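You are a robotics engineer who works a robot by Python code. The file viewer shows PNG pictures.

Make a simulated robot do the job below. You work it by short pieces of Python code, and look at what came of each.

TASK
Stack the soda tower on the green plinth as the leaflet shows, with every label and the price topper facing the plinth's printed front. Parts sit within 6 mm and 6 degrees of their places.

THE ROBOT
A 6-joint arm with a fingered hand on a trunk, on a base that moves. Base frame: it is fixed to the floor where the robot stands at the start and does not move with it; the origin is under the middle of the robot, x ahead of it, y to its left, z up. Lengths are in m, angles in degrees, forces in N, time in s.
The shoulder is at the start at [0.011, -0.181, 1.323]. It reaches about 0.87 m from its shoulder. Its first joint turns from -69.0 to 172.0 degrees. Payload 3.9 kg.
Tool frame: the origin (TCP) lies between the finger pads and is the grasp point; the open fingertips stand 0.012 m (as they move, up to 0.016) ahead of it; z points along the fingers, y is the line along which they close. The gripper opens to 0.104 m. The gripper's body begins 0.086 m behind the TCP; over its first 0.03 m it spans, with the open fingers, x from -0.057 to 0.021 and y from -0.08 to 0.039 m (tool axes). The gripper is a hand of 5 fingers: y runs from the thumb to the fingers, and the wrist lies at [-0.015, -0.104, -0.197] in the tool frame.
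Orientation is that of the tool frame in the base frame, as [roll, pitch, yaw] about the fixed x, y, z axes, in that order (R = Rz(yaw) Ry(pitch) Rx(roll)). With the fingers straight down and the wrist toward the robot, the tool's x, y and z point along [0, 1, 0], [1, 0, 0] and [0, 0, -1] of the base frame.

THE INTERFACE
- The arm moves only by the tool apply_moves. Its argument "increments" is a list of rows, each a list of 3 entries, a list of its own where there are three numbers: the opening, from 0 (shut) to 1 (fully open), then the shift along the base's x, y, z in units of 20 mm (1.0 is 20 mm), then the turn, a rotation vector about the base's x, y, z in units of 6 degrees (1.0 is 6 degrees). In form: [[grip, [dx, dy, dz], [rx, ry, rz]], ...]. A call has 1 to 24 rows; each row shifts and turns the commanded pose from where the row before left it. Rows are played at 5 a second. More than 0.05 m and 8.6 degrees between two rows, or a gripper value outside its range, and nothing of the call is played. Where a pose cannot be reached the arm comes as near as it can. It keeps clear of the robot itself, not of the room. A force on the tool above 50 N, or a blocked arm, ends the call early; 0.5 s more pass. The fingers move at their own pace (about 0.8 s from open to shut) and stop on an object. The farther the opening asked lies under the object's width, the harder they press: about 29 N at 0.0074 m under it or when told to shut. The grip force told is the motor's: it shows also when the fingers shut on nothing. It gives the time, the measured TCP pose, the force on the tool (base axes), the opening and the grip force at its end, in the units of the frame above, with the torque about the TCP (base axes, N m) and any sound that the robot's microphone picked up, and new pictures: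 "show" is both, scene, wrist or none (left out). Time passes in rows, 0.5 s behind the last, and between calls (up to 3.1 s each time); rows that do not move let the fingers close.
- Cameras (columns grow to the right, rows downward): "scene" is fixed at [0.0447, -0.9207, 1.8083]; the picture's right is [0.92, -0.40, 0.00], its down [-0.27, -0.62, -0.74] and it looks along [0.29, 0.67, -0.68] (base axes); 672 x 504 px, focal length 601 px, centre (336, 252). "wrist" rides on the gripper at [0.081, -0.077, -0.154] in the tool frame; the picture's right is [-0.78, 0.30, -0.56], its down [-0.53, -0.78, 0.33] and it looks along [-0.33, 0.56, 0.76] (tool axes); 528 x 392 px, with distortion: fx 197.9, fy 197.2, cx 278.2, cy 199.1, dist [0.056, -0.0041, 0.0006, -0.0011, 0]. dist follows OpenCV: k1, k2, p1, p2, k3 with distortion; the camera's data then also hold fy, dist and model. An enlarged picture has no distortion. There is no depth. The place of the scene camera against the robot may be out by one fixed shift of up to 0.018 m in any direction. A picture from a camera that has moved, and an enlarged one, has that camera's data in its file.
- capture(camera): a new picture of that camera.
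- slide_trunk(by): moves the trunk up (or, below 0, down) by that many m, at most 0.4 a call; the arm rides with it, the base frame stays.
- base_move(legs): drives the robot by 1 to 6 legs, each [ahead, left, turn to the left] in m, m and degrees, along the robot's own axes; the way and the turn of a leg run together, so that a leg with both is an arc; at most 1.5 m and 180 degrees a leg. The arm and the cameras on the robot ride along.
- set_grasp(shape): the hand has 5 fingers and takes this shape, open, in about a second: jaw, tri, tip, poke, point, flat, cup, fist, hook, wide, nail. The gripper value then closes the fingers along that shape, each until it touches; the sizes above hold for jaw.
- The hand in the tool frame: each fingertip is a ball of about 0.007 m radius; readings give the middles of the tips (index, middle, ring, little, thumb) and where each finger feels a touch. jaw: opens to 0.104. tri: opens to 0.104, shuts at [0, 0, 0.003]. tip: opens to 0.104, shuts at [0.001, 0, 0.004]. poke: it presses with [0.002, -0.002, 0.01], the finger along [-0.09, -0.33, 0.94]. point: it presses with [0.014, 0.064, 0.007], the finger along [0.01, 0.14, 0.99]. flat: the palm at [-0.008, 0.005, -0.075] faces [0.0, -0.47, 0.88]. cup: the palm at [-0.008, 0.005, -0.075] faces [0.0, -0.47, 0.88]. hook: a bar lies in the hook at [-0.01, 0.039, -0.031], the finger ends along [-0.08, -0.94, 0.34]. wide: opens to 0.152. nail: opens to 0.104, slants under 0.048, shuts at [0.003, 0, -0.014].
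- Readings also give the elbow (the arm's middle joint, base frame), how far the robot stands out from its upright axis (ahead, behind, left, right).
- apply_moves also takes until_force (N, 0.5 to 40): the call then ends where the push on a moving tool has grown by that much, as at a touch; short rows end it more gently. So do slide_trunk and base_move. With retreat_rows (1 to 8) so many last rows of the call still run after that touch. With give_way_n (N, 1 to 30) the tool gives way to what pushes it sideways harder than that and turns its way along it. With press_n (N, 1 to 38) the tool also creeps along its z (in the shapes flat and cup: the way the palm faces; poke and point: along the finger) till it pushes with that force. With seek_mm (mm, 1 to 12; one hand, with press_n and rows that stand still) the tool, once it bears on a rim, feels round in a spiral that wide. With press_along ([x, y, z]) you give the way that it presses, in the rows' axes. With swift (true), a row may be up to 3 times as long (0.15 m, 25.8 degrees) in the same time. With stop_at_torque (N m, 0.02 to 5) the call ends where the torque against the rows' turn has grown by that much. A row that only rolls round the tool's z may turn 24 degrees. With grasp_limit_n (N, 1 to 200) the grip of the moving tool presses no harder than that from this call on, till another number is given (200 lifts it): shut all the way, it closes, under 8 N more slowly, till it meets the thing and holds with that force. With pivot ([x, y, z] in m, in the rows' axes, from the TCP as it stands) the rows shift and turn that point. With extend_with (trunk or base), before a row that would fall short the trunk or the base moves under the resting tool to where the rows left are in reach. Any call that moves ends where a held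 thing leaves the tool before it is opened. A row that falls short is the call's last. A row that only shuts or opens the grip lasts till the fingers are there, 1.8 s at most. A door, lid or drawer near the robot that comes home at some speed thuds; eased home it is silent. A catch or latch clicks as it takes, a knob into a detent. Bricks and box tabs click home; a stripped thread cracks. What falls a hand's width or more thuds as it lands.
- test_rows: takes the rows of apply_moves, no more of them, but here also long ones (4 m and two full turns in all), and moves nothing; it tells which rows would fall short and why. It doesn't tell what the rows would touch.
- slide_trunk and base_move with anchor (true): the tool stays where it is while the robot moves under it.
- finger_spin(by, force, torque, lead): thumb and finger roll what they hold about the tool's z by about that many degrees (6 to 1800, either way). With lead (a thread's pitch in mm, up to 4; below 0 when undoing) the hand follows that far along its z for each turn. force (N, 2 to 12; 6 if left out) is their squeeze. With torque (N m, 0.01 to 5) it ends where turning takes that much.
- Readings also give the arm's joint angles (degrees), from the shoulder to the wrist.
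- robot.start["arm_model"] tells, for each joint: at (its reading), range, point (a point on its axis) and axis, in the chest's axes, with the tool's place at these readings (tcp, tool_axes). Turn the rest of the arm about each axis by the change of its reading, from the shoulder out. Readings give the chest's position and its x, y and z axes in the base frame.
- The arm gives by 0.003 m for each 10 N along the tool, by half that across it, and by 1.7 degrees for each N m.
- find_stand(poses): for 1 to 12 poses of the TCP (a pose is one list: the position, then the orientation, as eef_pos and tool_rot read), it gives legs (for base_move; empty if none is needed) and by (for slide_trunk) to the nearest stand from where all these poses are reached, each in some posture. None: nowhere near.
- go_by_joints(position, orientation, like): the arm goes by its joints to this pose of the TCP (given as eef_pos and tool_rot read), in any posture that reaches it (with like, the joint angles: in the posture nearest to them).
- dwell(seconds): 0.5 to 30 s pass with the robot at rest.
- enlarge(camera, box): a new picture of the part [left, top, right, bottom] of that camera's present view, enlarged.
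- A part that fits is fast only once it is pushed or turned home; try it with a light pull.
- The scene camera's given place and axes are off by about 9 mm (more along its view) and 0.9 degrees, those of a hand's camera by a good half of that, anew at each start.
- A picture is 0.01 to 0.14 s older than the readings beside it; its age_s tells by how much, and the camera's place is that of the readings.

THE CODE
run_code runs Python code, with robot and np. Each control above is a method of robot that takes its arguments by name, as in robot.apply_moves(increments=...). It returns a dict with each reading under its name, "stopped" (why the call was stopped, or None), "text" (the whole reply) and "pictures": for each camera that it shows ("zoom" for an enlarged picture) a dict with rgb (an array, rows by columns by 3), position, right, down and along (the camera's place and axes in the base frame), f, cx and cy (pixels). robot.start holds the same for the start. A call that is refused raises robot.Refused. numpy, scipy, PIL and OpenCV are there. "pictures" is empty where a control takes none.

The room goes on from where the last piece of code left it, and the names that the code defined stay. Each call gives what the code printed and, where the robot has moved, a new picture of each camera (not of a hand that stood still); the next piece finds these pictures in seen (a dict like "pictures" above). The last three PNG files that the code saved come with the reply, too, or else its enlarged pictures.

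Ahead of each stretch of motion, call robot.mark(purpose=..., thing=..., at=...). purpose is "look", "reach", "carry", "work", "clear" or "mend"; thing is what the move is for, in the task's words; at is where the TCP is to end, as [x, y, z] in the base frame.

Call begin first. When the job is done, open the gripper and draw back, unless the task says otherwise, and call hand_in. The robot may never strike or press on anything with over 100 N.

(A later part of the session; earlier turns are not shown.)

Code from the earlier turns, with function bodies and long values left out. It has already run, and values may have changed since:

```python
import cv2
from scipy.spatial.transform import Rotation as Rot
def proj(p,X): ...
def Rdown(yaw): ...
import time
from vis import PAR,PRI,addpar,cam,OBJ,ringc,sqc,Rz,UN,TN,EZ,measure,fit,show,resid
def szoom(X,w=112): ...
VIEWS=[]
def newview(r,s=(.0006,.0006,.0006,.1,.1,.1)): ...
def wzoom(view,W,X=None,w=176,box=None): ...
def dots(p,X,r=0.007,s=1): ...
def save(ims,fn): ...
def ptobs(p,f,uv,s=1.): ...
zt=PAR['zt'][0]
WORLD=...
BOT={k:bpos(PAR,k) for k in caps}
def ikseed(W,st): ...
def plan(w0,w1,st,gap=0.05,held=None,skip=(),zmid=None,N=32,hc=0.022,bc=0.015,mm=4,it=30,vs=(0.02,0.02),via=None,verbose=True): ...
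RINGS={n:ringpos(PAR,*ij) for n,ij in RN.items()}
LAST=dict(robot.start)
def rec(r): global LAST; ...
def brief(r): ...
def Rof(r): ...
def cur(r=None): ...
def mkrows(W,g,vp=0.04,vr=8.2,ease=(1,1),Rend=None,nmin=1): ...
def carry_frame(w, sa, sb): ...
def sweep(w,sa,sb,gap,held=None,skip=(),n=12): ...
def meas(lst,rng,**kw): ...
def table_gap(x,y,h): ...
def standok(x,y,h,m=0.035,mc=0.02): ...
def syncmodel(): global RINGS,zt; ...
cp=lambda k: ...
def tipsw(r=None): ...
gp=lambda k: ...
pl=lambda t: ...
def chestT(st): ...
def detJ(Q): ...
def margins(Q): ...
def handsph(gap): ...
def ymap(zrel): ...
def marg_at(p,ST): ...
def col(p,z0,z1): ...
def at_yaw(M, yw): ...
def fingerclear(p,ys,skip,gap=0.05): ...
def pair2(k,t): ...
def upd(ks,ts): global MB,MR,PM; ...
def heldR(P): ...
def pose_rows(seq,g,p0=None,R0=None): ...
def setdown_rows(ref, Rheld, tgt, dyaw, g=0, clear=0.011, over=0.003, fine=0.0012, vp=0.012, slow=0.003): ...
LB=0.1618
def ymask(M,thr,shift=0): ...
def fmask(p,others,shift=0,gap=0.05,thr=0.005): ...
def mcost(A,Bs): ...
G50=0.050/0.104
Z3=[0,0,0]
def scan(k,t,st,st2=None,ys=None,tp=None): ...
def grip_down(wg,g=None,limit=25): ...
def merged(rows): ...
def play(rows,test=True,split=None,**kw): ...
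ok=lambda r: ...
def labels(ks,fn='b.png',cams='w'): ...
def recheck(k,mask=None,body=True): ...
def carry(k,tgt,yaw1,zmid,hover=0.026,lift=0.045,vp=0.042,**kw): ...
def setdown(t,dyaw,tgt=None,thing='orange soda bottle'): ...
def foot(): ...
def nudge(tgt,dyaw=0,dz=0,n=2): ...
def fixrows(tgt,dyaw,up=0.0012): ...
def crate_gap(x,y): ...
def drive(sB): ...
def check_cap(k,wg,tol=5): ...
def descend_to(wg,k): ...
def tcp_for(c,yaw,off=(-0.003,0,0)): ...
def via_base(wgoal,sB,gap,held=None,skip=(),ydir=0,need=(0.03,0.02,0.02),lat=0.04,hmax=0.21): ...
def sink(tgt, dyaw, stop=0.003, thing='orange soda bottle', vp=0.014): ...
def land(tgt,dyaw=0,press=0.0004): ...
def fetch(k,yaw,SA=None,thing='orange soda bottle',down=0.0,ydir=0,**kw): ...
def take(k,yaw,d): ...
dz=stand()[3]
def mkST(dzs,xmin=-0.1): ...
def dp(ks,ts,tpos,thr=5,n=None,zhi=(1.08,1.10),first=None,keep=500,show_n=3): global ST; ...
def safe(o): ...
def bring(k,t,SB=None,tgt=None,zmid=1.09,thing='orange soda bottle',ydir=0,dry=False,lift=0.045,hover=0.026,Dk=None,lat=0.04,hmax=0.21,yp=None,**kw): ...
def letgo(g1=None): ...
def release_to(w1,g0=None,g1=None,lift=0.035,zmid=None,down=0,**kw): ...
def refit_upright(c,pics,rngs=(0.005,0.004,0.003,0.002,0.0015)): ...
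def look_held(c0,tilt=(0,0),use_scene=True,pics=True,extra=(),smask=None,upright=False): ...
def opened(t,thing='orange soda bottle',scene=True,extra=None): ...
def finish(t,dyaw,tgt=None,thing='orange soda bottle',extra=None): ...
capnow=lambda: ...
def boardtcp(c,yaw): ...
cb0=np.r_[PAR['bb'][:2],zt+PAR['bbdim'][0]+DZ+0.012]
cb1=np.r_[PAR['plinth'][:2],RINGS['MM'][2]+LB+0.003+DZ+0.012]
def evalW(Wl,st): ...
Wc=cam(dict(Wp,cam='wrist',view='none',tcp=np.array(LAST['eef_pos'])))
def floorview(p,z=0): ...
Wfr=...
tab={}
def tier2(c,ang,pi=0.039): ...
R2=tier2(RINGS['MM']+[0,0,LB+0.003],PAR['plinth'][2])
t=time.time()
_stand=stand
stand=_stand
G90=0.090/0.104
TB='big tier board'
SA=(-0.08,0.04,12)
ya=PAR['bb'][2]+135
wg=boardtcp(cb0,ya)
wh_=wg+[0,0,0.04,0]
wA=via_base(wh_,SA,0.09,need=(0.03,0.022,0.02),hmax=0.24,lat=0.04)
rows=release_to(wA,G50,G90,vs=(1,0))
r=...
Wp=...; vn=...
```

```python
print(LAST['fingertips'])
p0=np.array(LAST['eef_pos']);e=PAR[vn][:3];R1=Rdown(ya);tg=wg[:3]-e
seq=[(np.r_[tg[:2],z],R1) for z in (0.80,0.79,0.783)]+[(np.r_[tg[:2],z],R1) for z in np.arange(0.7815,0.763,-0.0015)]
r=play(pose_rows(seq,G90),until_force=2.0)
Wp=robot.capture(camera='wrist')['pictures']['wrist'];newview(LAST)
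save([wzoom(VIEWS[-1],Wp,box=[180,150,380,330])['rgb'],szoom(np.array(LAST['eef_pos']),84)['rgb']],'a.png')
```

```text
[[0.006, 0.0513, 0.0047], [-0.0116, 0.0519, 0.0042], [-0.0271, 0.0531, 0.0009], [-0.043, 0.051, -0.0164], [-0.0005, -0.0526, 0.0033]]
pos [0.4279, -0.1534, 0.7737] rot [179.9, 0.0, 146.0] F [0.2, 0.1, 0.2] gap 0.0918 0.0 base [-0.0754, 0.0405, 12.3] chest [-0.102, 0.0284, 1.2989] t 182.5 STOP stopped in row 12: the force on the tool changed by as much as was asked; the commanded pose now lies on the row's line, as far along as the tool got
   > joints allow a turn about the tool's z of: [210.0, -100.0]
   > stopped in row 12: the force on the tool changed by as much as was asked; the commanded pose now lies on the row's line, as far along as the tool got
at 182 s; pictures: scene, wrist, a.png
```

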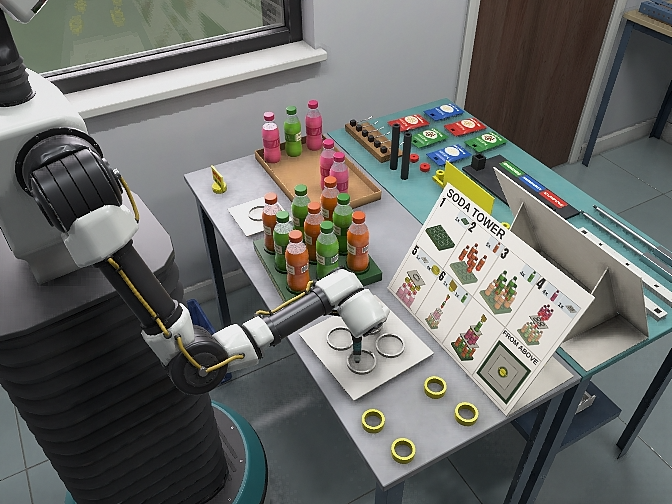

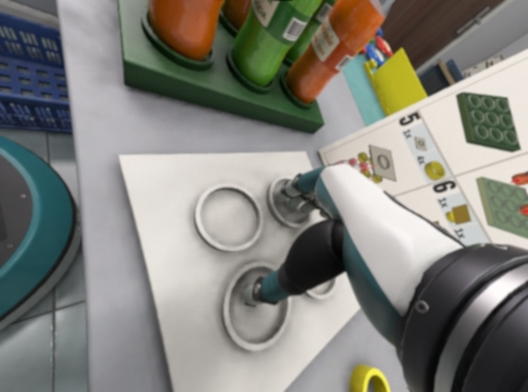

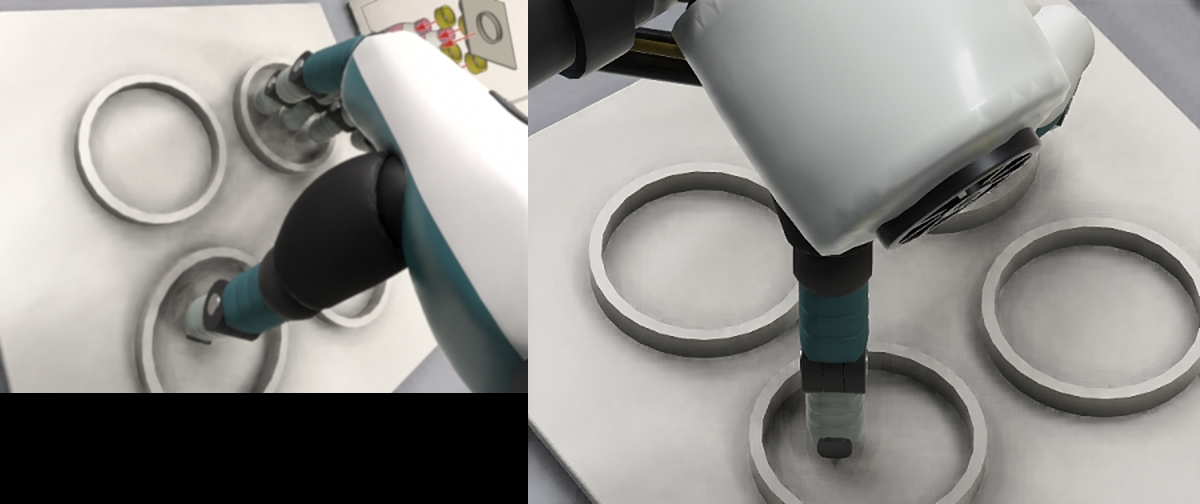

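```python
r=play([[G90,Z3,Z3],[0,Z3,Z3],[0,Z3,Z3],[0,Z3,Z3]],test=False,press_n=2,grasp_limit_n=16)
print(LAST['fingertips'])
Wp=robot.capture(camera='wrist')['pictures']['wrist'];newview(LAST)
p=wzoom(VIEWS[-1],Wp,box=[200,160,340,320]);s_=szoom(np.array(LAST['eef_pos']),140)
save([p['rgb'],show(s_,['bb'],s=1)],'a.png')
```

```text
pos [0.427, -0.1562, 0.7754] rot [179.9, 0.0, 146.2] F [0.3, -1.1, 2.5] gap 0.0494 16.5 base [-0.0754, 0.0405, 12.3] chest [-0.1024, 0.0283, 1.2989] t 185.4  
   > mean force: [0.12, 0.28, 1.5]
   > touch: [[0.0066, 0.0315, 0.005], [-0.0119, 0.0254, 0.0058], -, -, [0.0014, -0.0267, 0.0034]]
   > joints allow a turn about the tool's z of: [210.0, -90.0]
[[0.0064, 0.0351, 0.0038], [-0.0111, 0.0298, 0.0036], [-0.0274, 0.0359, -0.0003], [-0.0428, 0.0429, -0.0117], [-0.0003, -0.0289, 0.0031]]
at 185 s; pictures: scene, wrist, a.png
```

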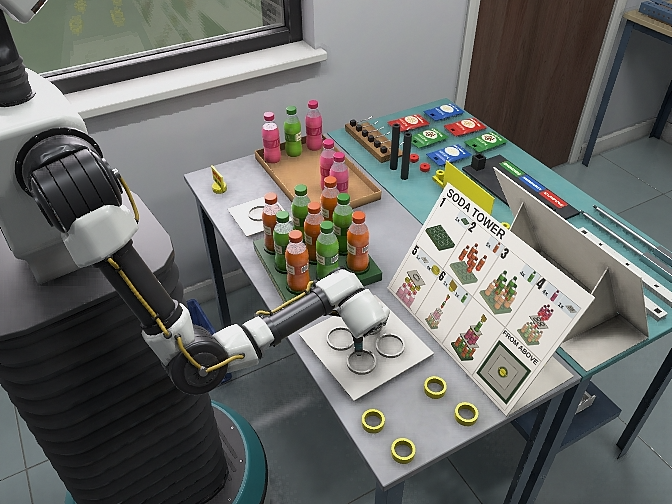

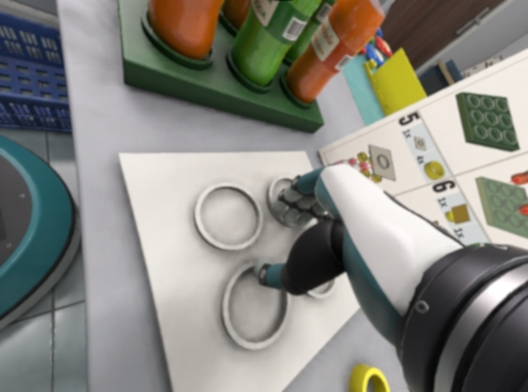

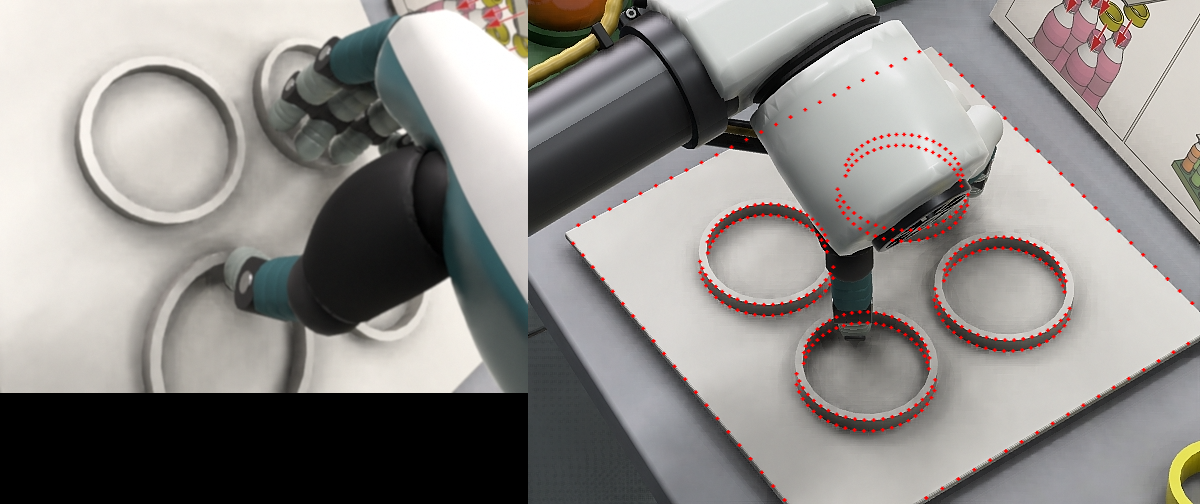

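```python
robot.mark(purpose='carry',thing=TB,at=boardtcp(cb1,ya-9)[:3].tolist())
r=play([[0,[0,0,d/0.02],Z3] for d in (0.004,0.008,0.01,0.012,0.01)])
def boardR(P,n='hb'): return Rot.from_rotvec(np.radians([P[n][3],P[n][4],0])).as_matrix()@Rz(P[n][5])
def o_hb(P,o):
    R=boardR(P);h,s,pi=P['bbdim'];ri,ro,rh=P['ring'];c=P['hb'][:3]
    L=sqc(c,s,s,R,-1,pol=0)+sqc(c-R[:,2]*0.0008,s,s,R,1,pol=1)
    for i in(-1,1):
        for j in(-1,1): L+=ringc(c+R@[i*pi,j*pi,rh],ri,ro,rh,R)
    return L
OBJ['hb']=o_hb
def look_board(init,name='hb',extra=(),w=150,ww=300,rngs=(0.005,0.003,0.0015,0.0012),pri=(.004,.004,.004,2,2,2)):
    Wp=robot.capture(camera='wrist')['pictures']['wrist'];newview(LAST,(.001,.001,.001,.15,.15,.15));vn=VIEWS[-1][0]
    addpar('hb',init,pri);c=np.array(init[:3])
    s_=szoom(c,w);p=wzoom(VIEWS[-1],Wp,c,ww);ref=[(wzoom(VIEWS[-1],Wp,X,w_),n) for X,w_,n in extra]
    for rng in rngs:
        O=meas([(s_,name),(p,name)]+ref,rng,thr=3);sd=fit(O,['hb',vn],it=3)
    print('board',PAR['hb'],'rel',Rof(LAST).T@(PAR['hb'][:3]-LAST['eef_pos']),'res',[(len(o['idx']),round(float(np.median(np.abs(resid(o,PAR)))),2)) for o in O],PAR[vn][:3])
    save([show(s_,[name],O,s=1),show(p,[name],O,s=1)],'a.png');return s_,p
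look_board(np.r_[PAR['bb'][:2],LAST['eef_pos'][2]-0.0195,0,0,PAR['bb'][2]]);
```

```text
pos [0.4279, -0.1534, 0.8181] rot [179.8, 0.1, 145.7] F [-0.5, -0.3, -2.2] gap 0.0394 16.0 base [-0.0754, 0.0405, 12.3] chest [-0.1018, 0.0281, 1.2989] t 187.0  
   > touch: [[0.0078, 0.0329, 0.0116], [-0.0141, 0.0256, 0.0121], -, -, [-0.0002, -0.0265, 0.0107]]
   > joints allow a turn about the tool's z of: [180.0, -70.0]
board [ 0.4353 -0.1575  0.7985  0.1209  1.238   9.1077] rel [-0.0084  0.0007  0.0196] res [(197, 1.17), (184, 1.27)] [ 0.0011 -0.0006  0.0008]
at 187 s; pictures: scene, wrist, a.png
```

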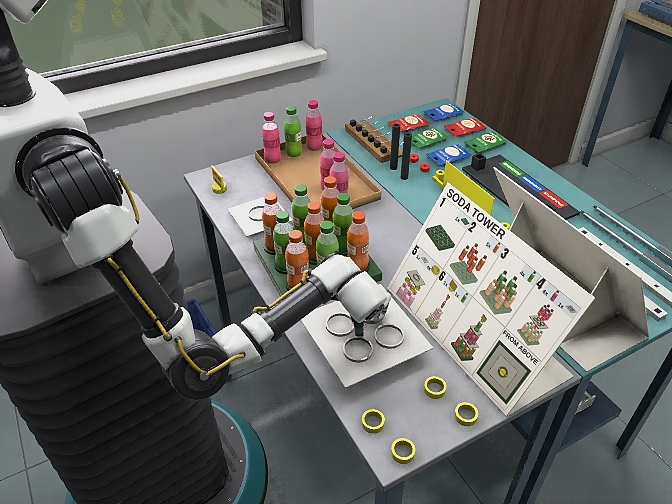

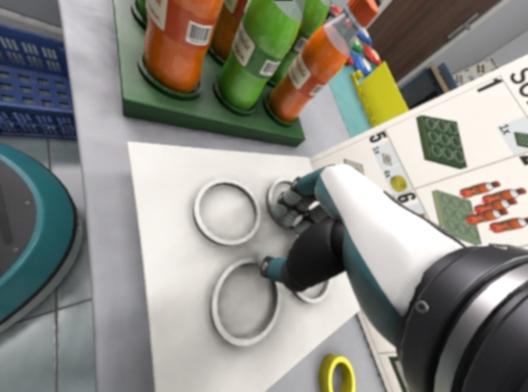

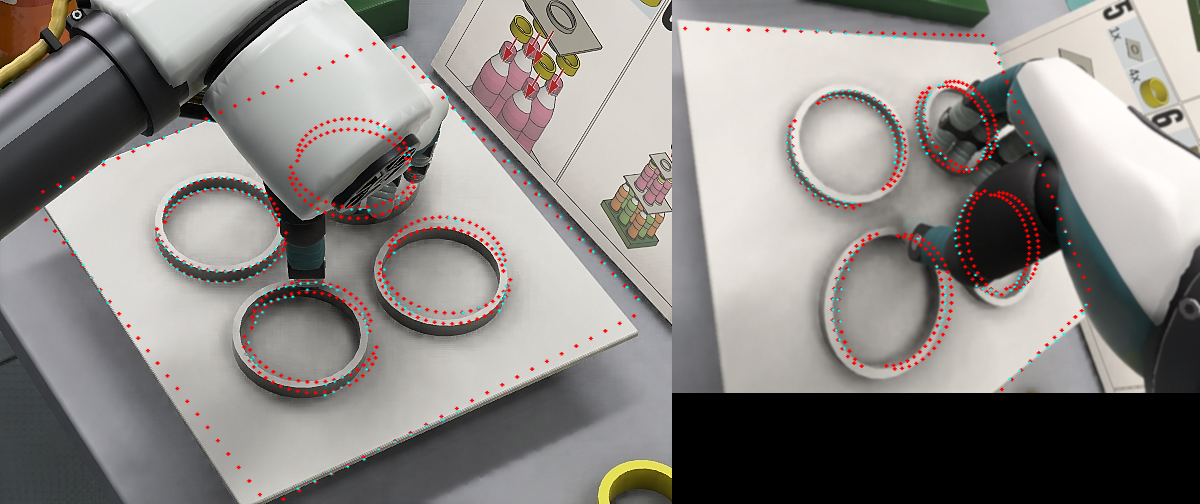

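```python
print(LAST['fingertips'],LAST['wrist_torque'])
Wp=seen['wrist']
p=wzoom(VIEWS[-1],Wp,box=[250,180,338,246]);p2=wzoom(VIEWS[-1],Wp,box=[230,235,318,301]);save([p['rgb'],p2['rgb']],'b.png')
s2=szoom(np.array(LAST['eef_pos'])-[0,0,0.01],72);save(s2['rgb'],'c.png')
s_=szoom(np.r_[PAR['hb'][:3]],150);save(s_['rgb'],'a.png')
```

```text
[[0.0057, 0.0307, 0.0038], [-0.0095, 0.0273, 0.0044], [-0.0267, 0.0225, 0.0003], [-0.0416, 0.0388, -0.011], [0.0, -0.0231, 0.0022]] [0.03, -0.01, 0.01]
at 187 s; pictures: b.png, c.png, a.png
```

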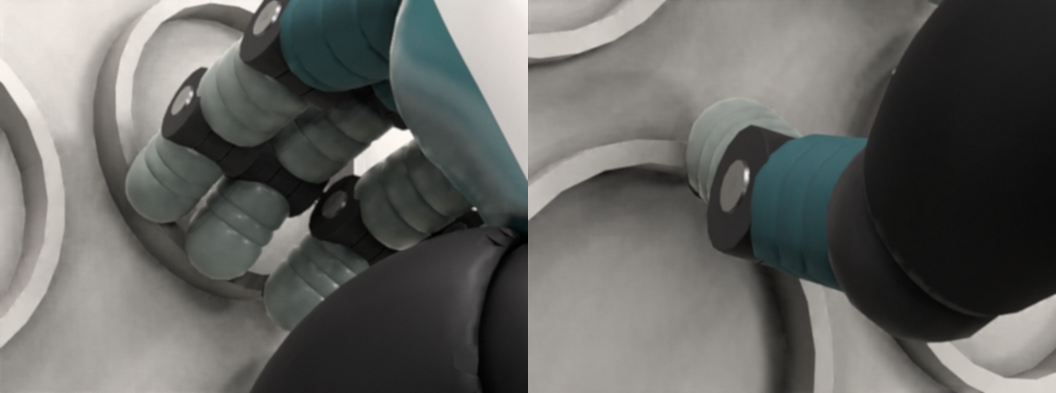

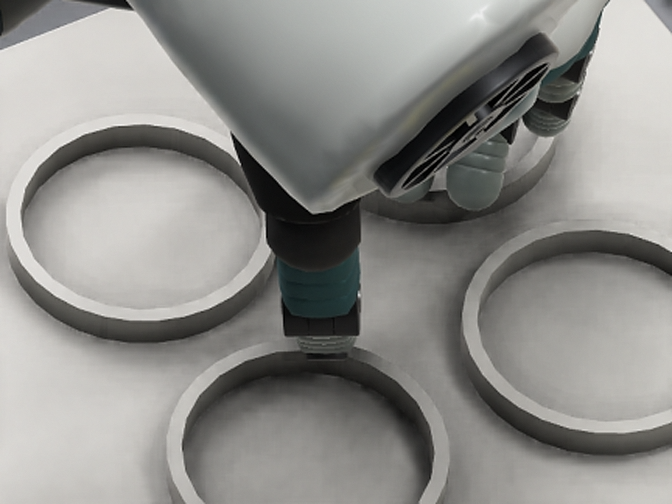

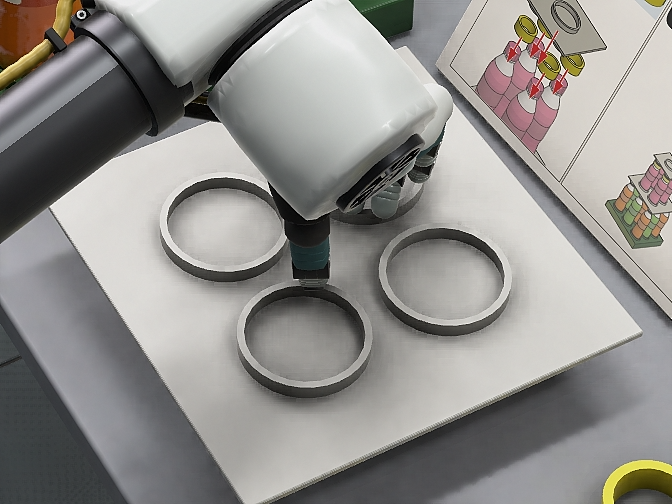

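```python
def bpt(i,j,k=0,ring=False):
    return lambda P:P['hb'][:3]+boardR(P)@(np.array([i*P['bbdim'][2],j*P['bbdim'][2],P['ring'][2]]) if ring else np.array([i*P['bbdim'][1],j*P['bbdim'][1],0]))
pw=wzoom(VIEWS[-1],Wp,PAR['hb'][:3],300);vn=VIEWS[-1][0];PAR[vn][:]=0
addpar('hb',PAR['hb'],[.02,.02,.02,10,10,10])
ex=[ptobs(s_,bpt(-1,1),(50,207)),ptobs(s_,bpt(1,-1),(641,333)),ptobs(s_,bpt(1,1),(405,46)),ptobs(s_,bpt(-1,1,ring=True),(224,220)),ptobs(s_,bpt(-1,-1,ring=True),(305,331)),ptobs(s_,bpt(1,-1,ring=True),(445,271))]
fit([],['hb'],ex);print(PAR['hb'])
for rng in (0.003,0.002,0.0012): O=meas([(s_,'hb'),(pw,'hb')],rng,thr=3);fit(O,['hb',vn],ex,it=3)
print(PAR['hb'],PAR[vn],[np.median(np.abs(resid(o,PAR))) for o in O])
Rb=boardR(PAR);c=PAR['hb'][:3]+[0,0,0.0055]
print('touch points in the board frame',[(Rb.T@(np.array(LAST['eef_pos'])+Rof(LAST)@np.array(t)-c)).round(4) for t in ([0.0078,0.0329,0.0116],[-0.0141,0.0256,0.0121],[-0.0002,-0.0265,0.0107])])
save([show(s_,['hb'],O,s=1),show(pw,['hb'],O,s=1)],'a.png')
```

```text
[ 0.4421 -0.142   0.7726  0.1123 -1.3425  5.0232]
[ 0.441  -0.1441  0.7757  0.0173 -1.0844  4.9816] [ 0.0004  0.0001 -0.0001 -0.0197 -0.0936  0.0987] [np.float64(0.9618641703994282), np.float64(1.163652894714964)]
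touch points in the board frame [array([0.0015, 0.0222, 0.0254]), array([0.0138, 0.0027, 0.0247]), array([-0.0299, -0.0288,  0.0267])]
at 187 s; pictures: a.png
```

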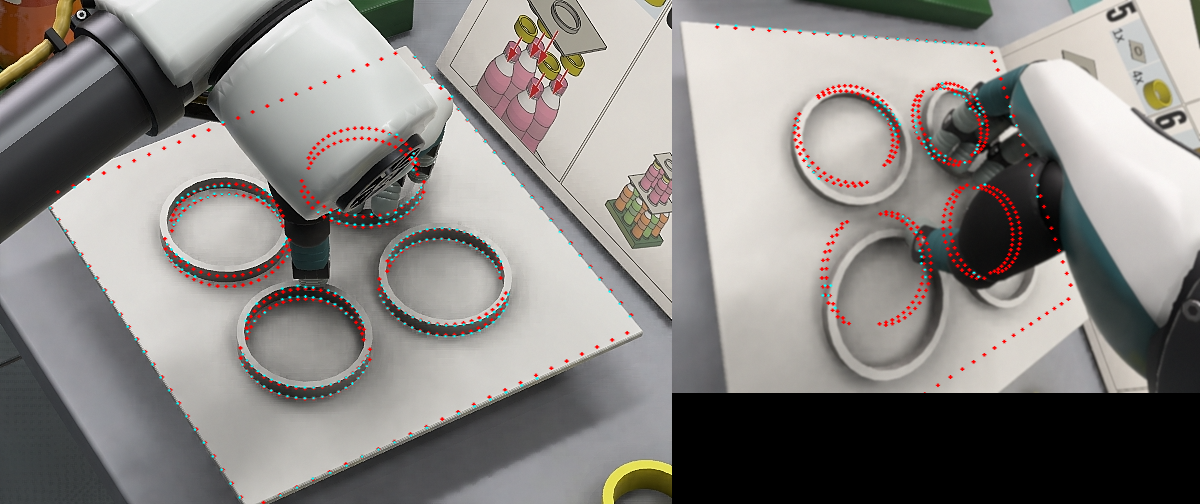

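```python
PAR[vn][:]=0
ex=ex[:2]+ex[3:]+[ptobs(pw,bpt(-1,1),(8,22)),ptobs(pw,bpt(1,1),(328,47),2),ptobs(pw,bpt(-1,1,ring=True),(178,146),2),ptobs(pw,bpt(-1,-1,ring=True),(214,303),2)]
fit([],['hb'],ex);print(PAR['hb'])
for rng in (0.003,0.002,0.0012): O=meas([(s_,'hb'),(pw,'hb')],rng,thr=3);fit(O,['hb',vn],it=3)
print(PAR['hb'],PAR[vn],[np.median(np.abs(resid(o,PAR))) for o in O])
Rb=boardR(PAR);c=PAR['hb'][:3]+[0,0,0.0055]
print('touch points in the board frame',[(Rb.T@(np.array(LAST['eef_pos'])+Rof(LAST)@np.array(t)-c)).round(4) for t in ([0.0078,0.0329,0.0116],[-0.0141,0.0256,0.0121],[-0.0002,-0.0265,0.0107])])
save([show(s_,['hb'],O,s=1),show(pw,['hb'],O,s=1)],'a.png')
```

```text
[ 0.4324 -0.159   0.7949 -2.2062 -0.06    4.2747]
[ 0.4335 -0.1573  0.795   0.8521  1.1411  5.3019] [ 0.001   0.0007  0.0006 -0.0091 -0.0018  0.0168] [np.float64(0.15648529355113933), np.float64(0.2539033607444531)]
touch points in the board frame [array([0.0097, 0.0348, 0.0057]), array([0.022 , 0.0152, 0.0057]), array([-0.022 , -0.016 ,  0.0066])]
at 187 s; pictures: a.png
```

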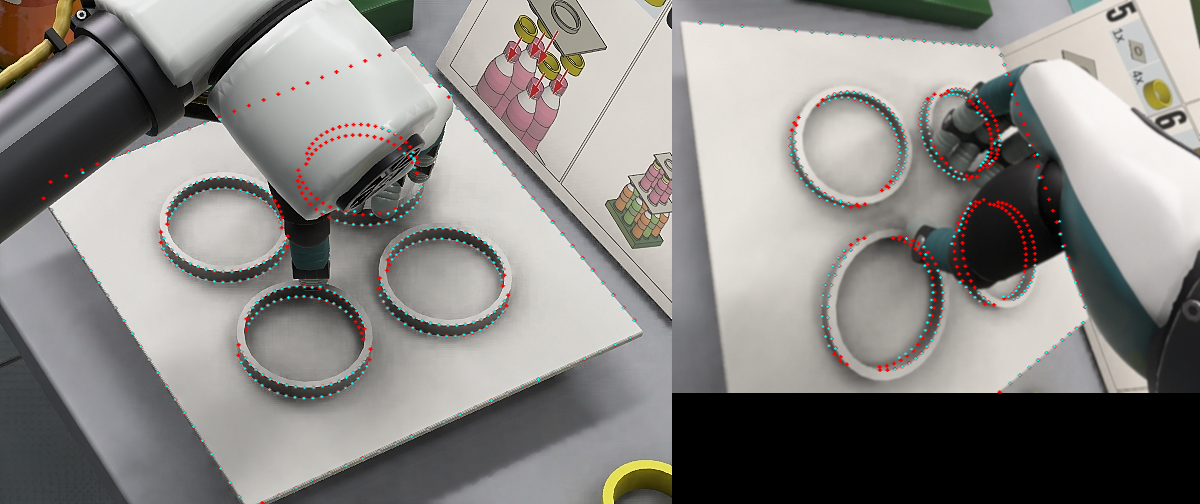

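```python
h0=PAR['hb'].copy()
r=rec(robot.dwell(seconds=4));brief(r);print(r['fingertips'])
look_board(h0,rngs=(0.002,0.0012,0.0012));print('change',PAR['hb']-h0)
```

```text
pos [0.4281, -0.1532, 0.8179] rot [179.8, 0.1, 145.7] F [-0.8, 0.1, -2.8] gap 0.0393 16.7 base [-0.0754, 0.0405, 12.3] chest [-0.1017, 0.0282, 1.2989] t 191.0  
   > mean force: [0.09, 0.04, -2.33]
   > touch: [[0.0083, 0.0321, 0.0122], [-0.0145, 0.0261, 0.012], -, -, [-0.0008, -0.0258, 0.0113]]
[[0.0057, 0.0307, 0.0038], [-0.0095, 0.0273, 0.0044], [-0.0277, 0.0233, -0.0003], [-0.0414, 0.0403, -0.0115], [0.0, -0.0231, 0.0022]]
board [ 0.4337 -0.1571  0.7948  0.8741  1.1647  5.2923] rel [-0.0068 -0.0001  0.0231] res [(345, 0.16), (261, 0.24)] [0.0011 0.0007 0.0008]
change [ 0.0003  0.0002 -0.0002  0.022   0.0235 -0.0096]
at 191 s; pictures: scene, wrist, a.png
```

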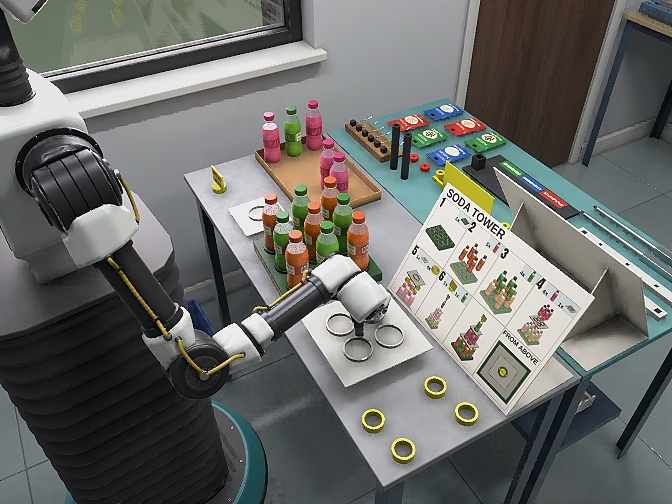

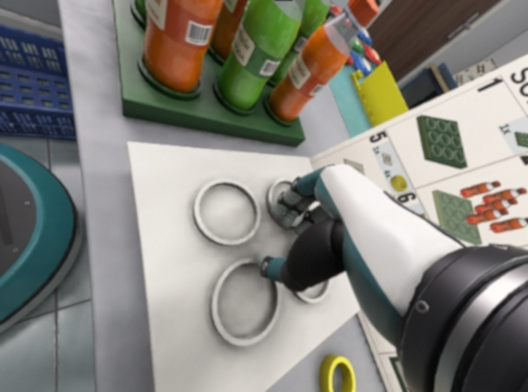

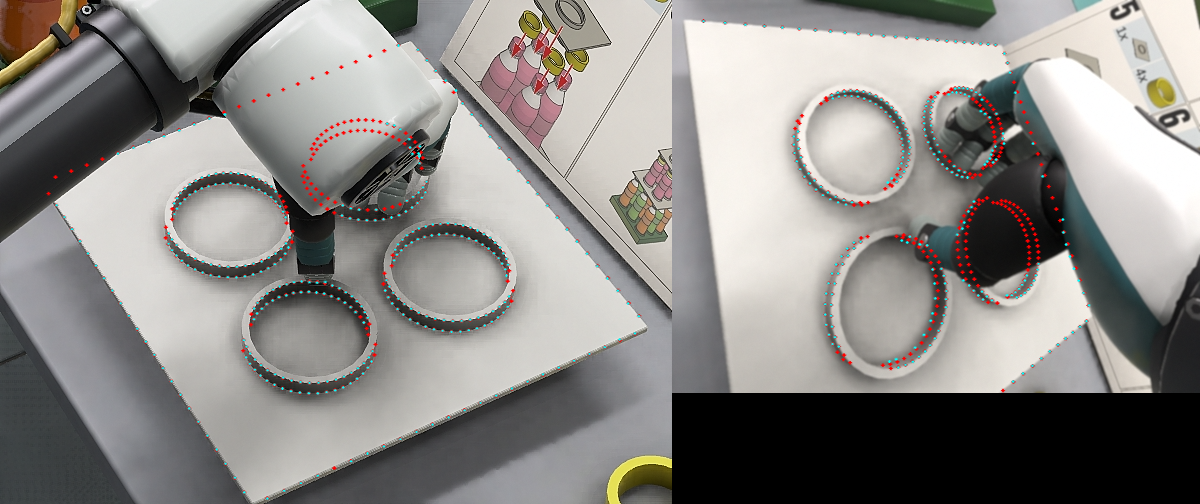

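```python
def heldboard(half,zz=0.007,r=0.008):
    g=np.linspace(-half+r,half-r,7);Rt=Rof(LAST);c=PAR['hb'][:3];Rb=Rz(PAR['hb'][5])
    return np.array([np.r_[Rdown(cur()[3]).T@(c+Rb@[a,b,-zz]-LAST['eef_pos']),r] for a in g for b in g])
HB=heldboard(0.108);WORLD.pop('bb',None)
def tool_for(c1,ang,level=True):
    R0=Rof(LAST);p0=np.array(LAST['eef_pos']);C=Rz(ang)@boardR(PAR).T
    return np.array(c1)+C@(p0-PAR['hb'][:3]),C@R0
ZB=RINGS['MM'][2]+LB+0.003;cT=np.r_[PAR['plinth'][:2],ZB];aT=PAR['plinth'][2]
p1,R1=tool_for(cT+[0,0,0.034],aT);y1=cur()[3]+aT-PAR['hb'][5];wh_=np.r_[p1,y1]
SB=(-0.075,0.02,44)
print(evalW([wh_,wh_-[0,0,0.034,0]],SB+(dz,)))
wA=via_base(wh_,SB,0.04,HB,need=(0.03,0.02,0.018),lat=0.01,hmax=0.04)
W=plan(cur(),wA,stand(),0.04,HB,via=[np.r_[cur()[:2],wA[2]-0.03,(cur()[3]+wA[3])/2]],vs=(1,0),N=20,bc=0.025);print(W[::4])
rows=mkrows(W,0,vp=0.02,vr=4,Rend=Rot.from_matrix(Rz(wA[3]-y1)@R1@Rdown(wA[3]).T).as_rotvec());print(len(rows))
r=play(rows)
if ok(r): r=drive(SB)
if ok(r): look_board(np.r_[np.array(LAST['eef_pos'])+Rof(LAST)@[-0.0068,0,0.0231],0,0,aT+cur()[3]-y1],extra=[(RINGS['FR'],200,'plinth')]);print(cT,aT)
```

```text
[17.4109 20.6295]
via [0. 0. 0. 0.] clear [0.1301 0.0459 0.0218] base ok True [  0.4145  -0.1246   0.9953 110.6783]
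{'ik': 0.0, 'margin': 17.411, 'arm': 0.18, 'hand': 0.063, 'held': 0.032, 'trunk': 0.122, 'dq': 3.086, 'len': 0.18, 'ztop': 0.995} at (np.int64(60), np.int64(3))
[[  0.4281  -0.1532   0.8179 145.7   ]
 [  0.4269  -0.1507   0.8534 138.6957]
 [  0.4242  -0.1449   0.8888 131.6913]
 [  0.421   -0.1383   0.9243 124.687 ]
 [  0.4178  -0.1315   0.9598 117.6826]
 [  0.4145  -0.1246   0.9953 110.6783]]
11
pos [0.4151, -0.1269, 0.9936] rot [-179.6, 1.6, 110.7] F [-0.8, -0.5, -3.6] gap 0.0388 16.4 base [-0.0754, 0.0405, 12.3] chest [-0.1004, 0.03, 1.2985] t 193.6  
   > touch: [[0.0086, 0.0333, 0.0118], [-0.0155, 0.0257, 0.0116], -, -, [0.0012, -0.0262, 0.0118]]
   > joints allow a turn about the tool's z of: [50.0, -80.0]
pos [0.428, 0.1362, 0.9954] rot [-179.8, 1.4, 142.6] F [0.0, -0.6, -1.7] gap 0.0388 15.9 base [-0.0776, 0.0198, 44.1] chest [-0.0935, -0.0024, 1.2986] t 195.5  
   > touch: [[0.0077, 0.0332, 0.0116], [-0.0137, 0.0273, 0.0128], -, -, [0.001, -0.0263, 0.0109]]
gaps 0.08 0.157
board [0.4344 0.1335 0.9713 0.7118 1.408  1.9906] rel [-0.0061  0.0018  0.0242] res [(351, 0.17), (260, 0.37), (30, 0.71)] [-0.0001  0.0009  0.0005]
[0.4344 0.1324 0.9384] 1.9706009140268306
at 196 s; pictures: scene, wrist, a.png
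```

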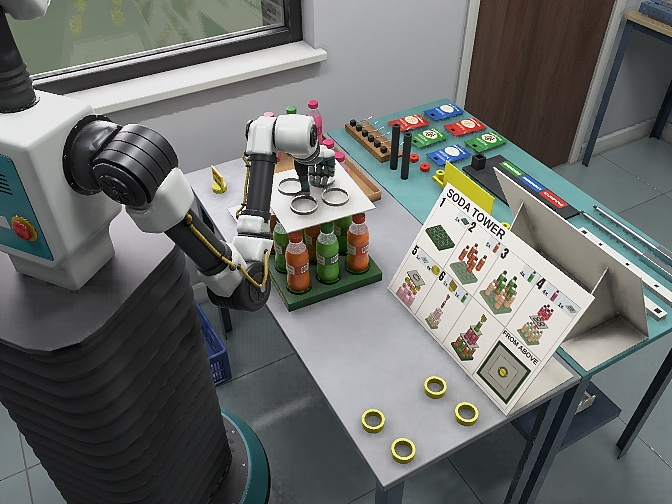

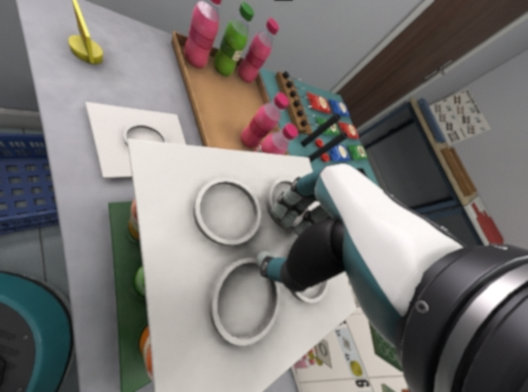

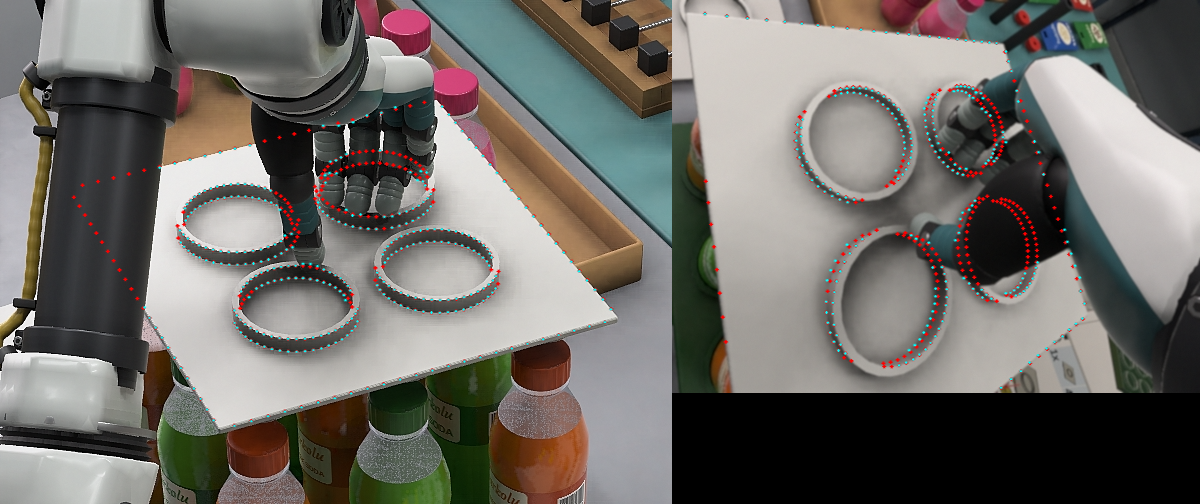

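```python
def glide(p1,R1,n):
    p0=np.array(LAST['eef_pos']);R0=Rof(LAST);rv=Rot.from_matrix(R1@R0.T).as_rotvec()
    return [(p0+(p1-p0)*[min(1,1.5*s),min(1,1.5*s),s],Rot.from_rotvec(rv*min(1,1.5*s)).as_matrix()@R0) for s in np.arange(1,n+1)/n]
off=np.mean([(BOT[t]-RINGS[t])[:2] for t in RINGS],0);cT[:2]=PAR['plinth'][:2]+off;print(cT)
p1,R1=tool_for(cT+[0,0,0.0135],aT)
r=play(pose_rows(glide(p1,R1,4),0))
look_board(np.r_[cT+[0,0,0.0135],0,0,aT],extra=[(RINGS['FR'],200,'plinth')]);print(cT,aT)
```

```text
[0.4345 0.1328 0.9384]
pos [0.4271, 0.1349, 0.9765] rot [179.7, 2.8, 142.5] F [-0.1, -1.0, -2.6] gap 0.0388 16.4 base [-0.0776, 0.0199, 44.0] chest [-0.0939, -0.0021, 1.2986] t 197.2  
   > touch: [[0.008, 0.0329, 0.0121], [-0.0137, 0.0259, 0.0125], -, -, [0.0004, -0.026, 0.0105]]
   > joints allow a turn about the tool's z of: [40.0, -80.0]
board [0.4338 0.1321 0.9523 0.4142 0.2016 1.8962] rel [-0.0058  0.0017  0.0246] res [(342, 0.24), (250, 0.27), (20, 1.18)] [-0.0003 -0.0005  0.    ]
[0.4345 0.1328 0.9384] 1.9706009140268306
at 197 s; pictures: scene, wrist, a.png
```

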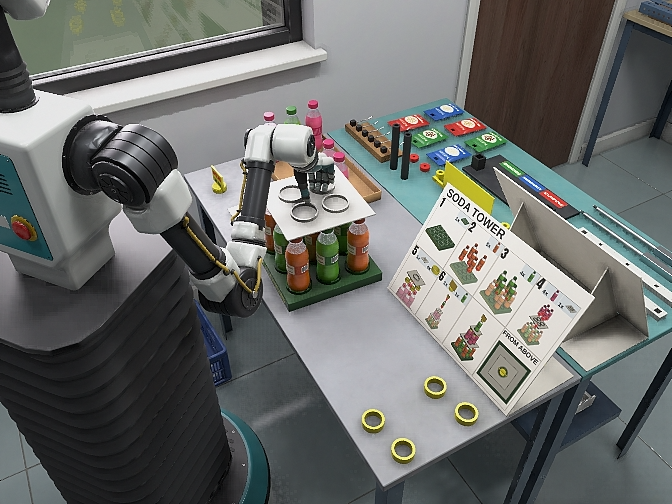

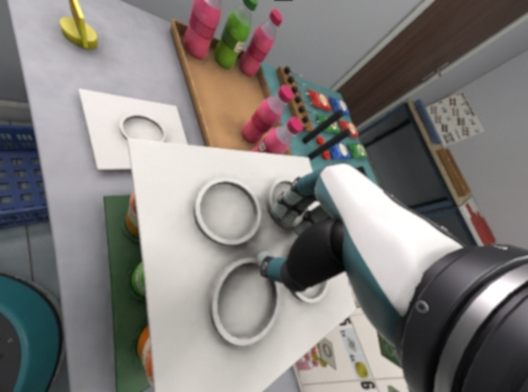

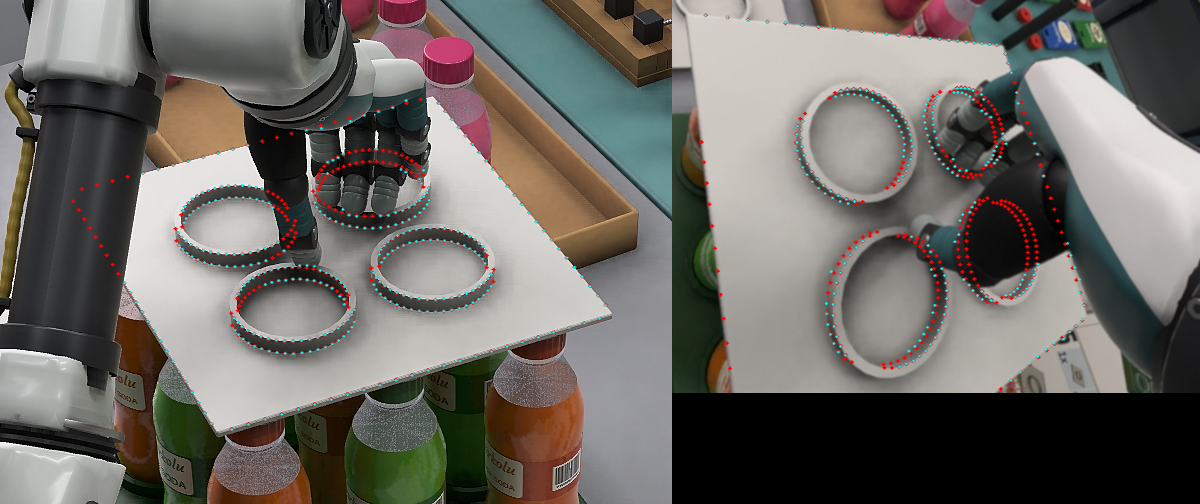

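```python
p1,R1=tool_for(cT,aT)
seq=[(p1+[0,0,h],R1) for h in np.r_[0.0125,np.arange(0.011,-0.0035,-0.0015)]]
r=play(pose_rows(seq,0),until_force=2.5);print('expected',p1)
look_board(np.r_[cT+[0,0,LAST['eef_pos'][2]-p1[2]],0,0,aT],extra=[(RINGS['FR'],200,'plinth')]);print(cT,aT)
```

```text
pos [0.4284, 0.1367, 0.9628] rot [-179.9, 3.4, 142.7] F [-0.5, -0.1, -0.9] gap 0.0388 16.4 base [-0.0776, 0.0199, 44.0] chest [-0.0942, -0.0035, 1.2979] t 200.0 STOP stopped in row 11: the force on the tool changed by as much as was asked; the commanded pose now lies on the row's line, as far along as the tool got
   > touch: [[0.0085, 0.0339, 0.0116], [-0.0141, 0.0256, 0.0118], -, -, [0.0004, -0.0257, 0.0114]]
   > joints allow a turn about the tool's z of: [40.0, -80.0]
   > stopped in row 11: the force on the tool changed by as much as was asked; the commanded pose now lies on the row's line, as far along as the tool got
expected [0.4277 0.1358 0.9626]
board [0.4339 0.1333 0.9396 0.0149 0.0895 1.9266] rel [-0.0051  0.0007  0.0236] res [(348, 0.19), (247, 0.26), (22, 0.67)] [-0.0006  0.001   0.0003]
[0.4345 0.1328 0.9384] 1.9706009140268306
at 200 s; pictures: scene, wrist, a.png
```

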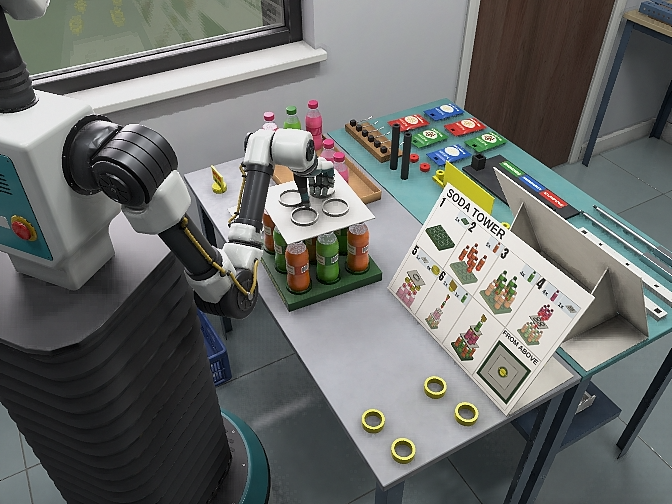

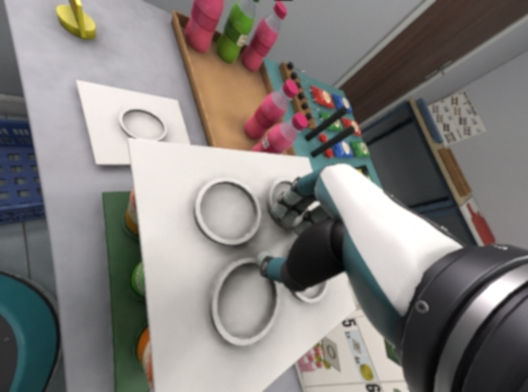

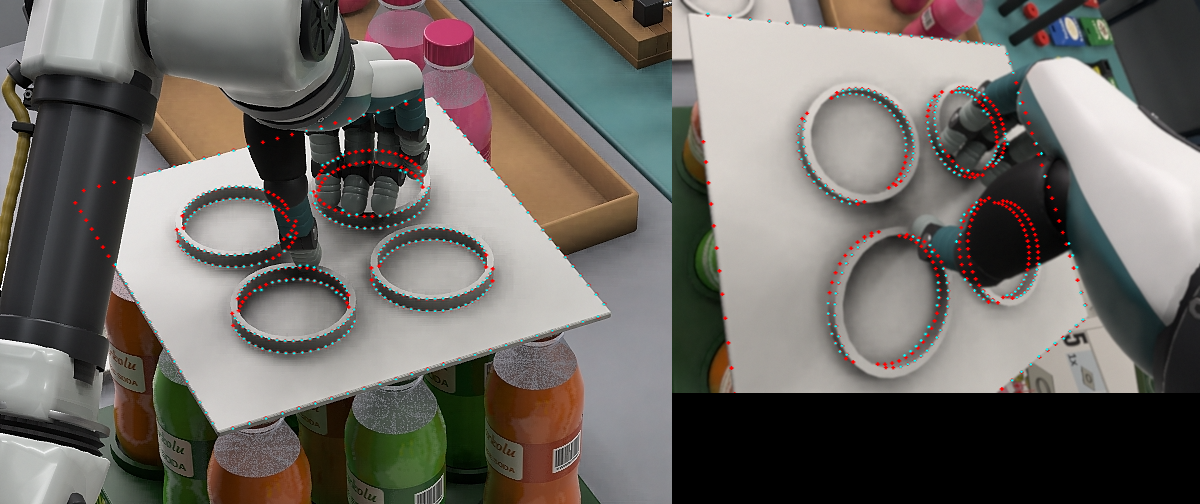

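```python
robot.mark(purpose='clear',thing=TB,at=(np.array(LAST['eef_pos'])+[0,0,0.03]).tolist())
g=LAST['finger_gap']/0.104
r=play([[g-0.005,Z3,Z3],[g+0.03,Z3,Z3],[g+0.065,[0,0,0.03],Z3],[g+0.11,[0,0,0.06],Z3],[0.52,[0,0,0.25],Z3],[0.52,[0,0,0.6],Z3],[G50,[0,0,0.8],Z3]])
look_board(PAR['hb'].copy(),extra=[(RINGS['FR'],200,'plinth')],rngs=(0.003,0.0015,0.0012))
BB=PAR['hb'].copy();addpar('bb2',BB,[.001,.001,.001,.1,.1,.1])
def o_bb2(P,o): Q=dict(bbdim=P['bbdim'],ring=P['ring'],hb=P['bb2']);return o_hb(Q,o)
OBJ['bb2']=o_bb2
R2=tier2(BB[:3],BB[5],PAR['bbdim'][2]);print(R2)
WORLD['tier1']=('b',np.r_[BB[:2],BB[2]+0.001],Rz(BB[5]),np.array([0.108,0.108,0.007]))
```

```text
pos [0.427, 0.137, 0.996] rot [-180.0, 3.5, 142.5] F [-0.7, -0.5, 0.1] gap 0.0502 0.0 base [-0.0776, 0.0199, 44.0] chest [-0.0942, -0.0034, 1.2979] t 202.0  
   > joints allow a turn about the tool's z of: [40.0, -70.0]
board [ 0.4326  0.1325  0.9393  0.0611 -0.0191  2.1045] rel [-0.0037 -0.0002  0.057 ] res [(400, 0.35), (269, 0.54), (36, 1.7)] [0.0006 0.001  0.0013]
{'fl': array([0.3921, 0.17  , 0.9393]), 'bl': array([0.4701, 0.1729, 0.9393]), 'fr': array([0.395 , 0.0921, 0.9393]), 'br': array([0.473 , 0.095 , 0.9393])}
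at 202 s; pictures: scene, wrist, a.png
```

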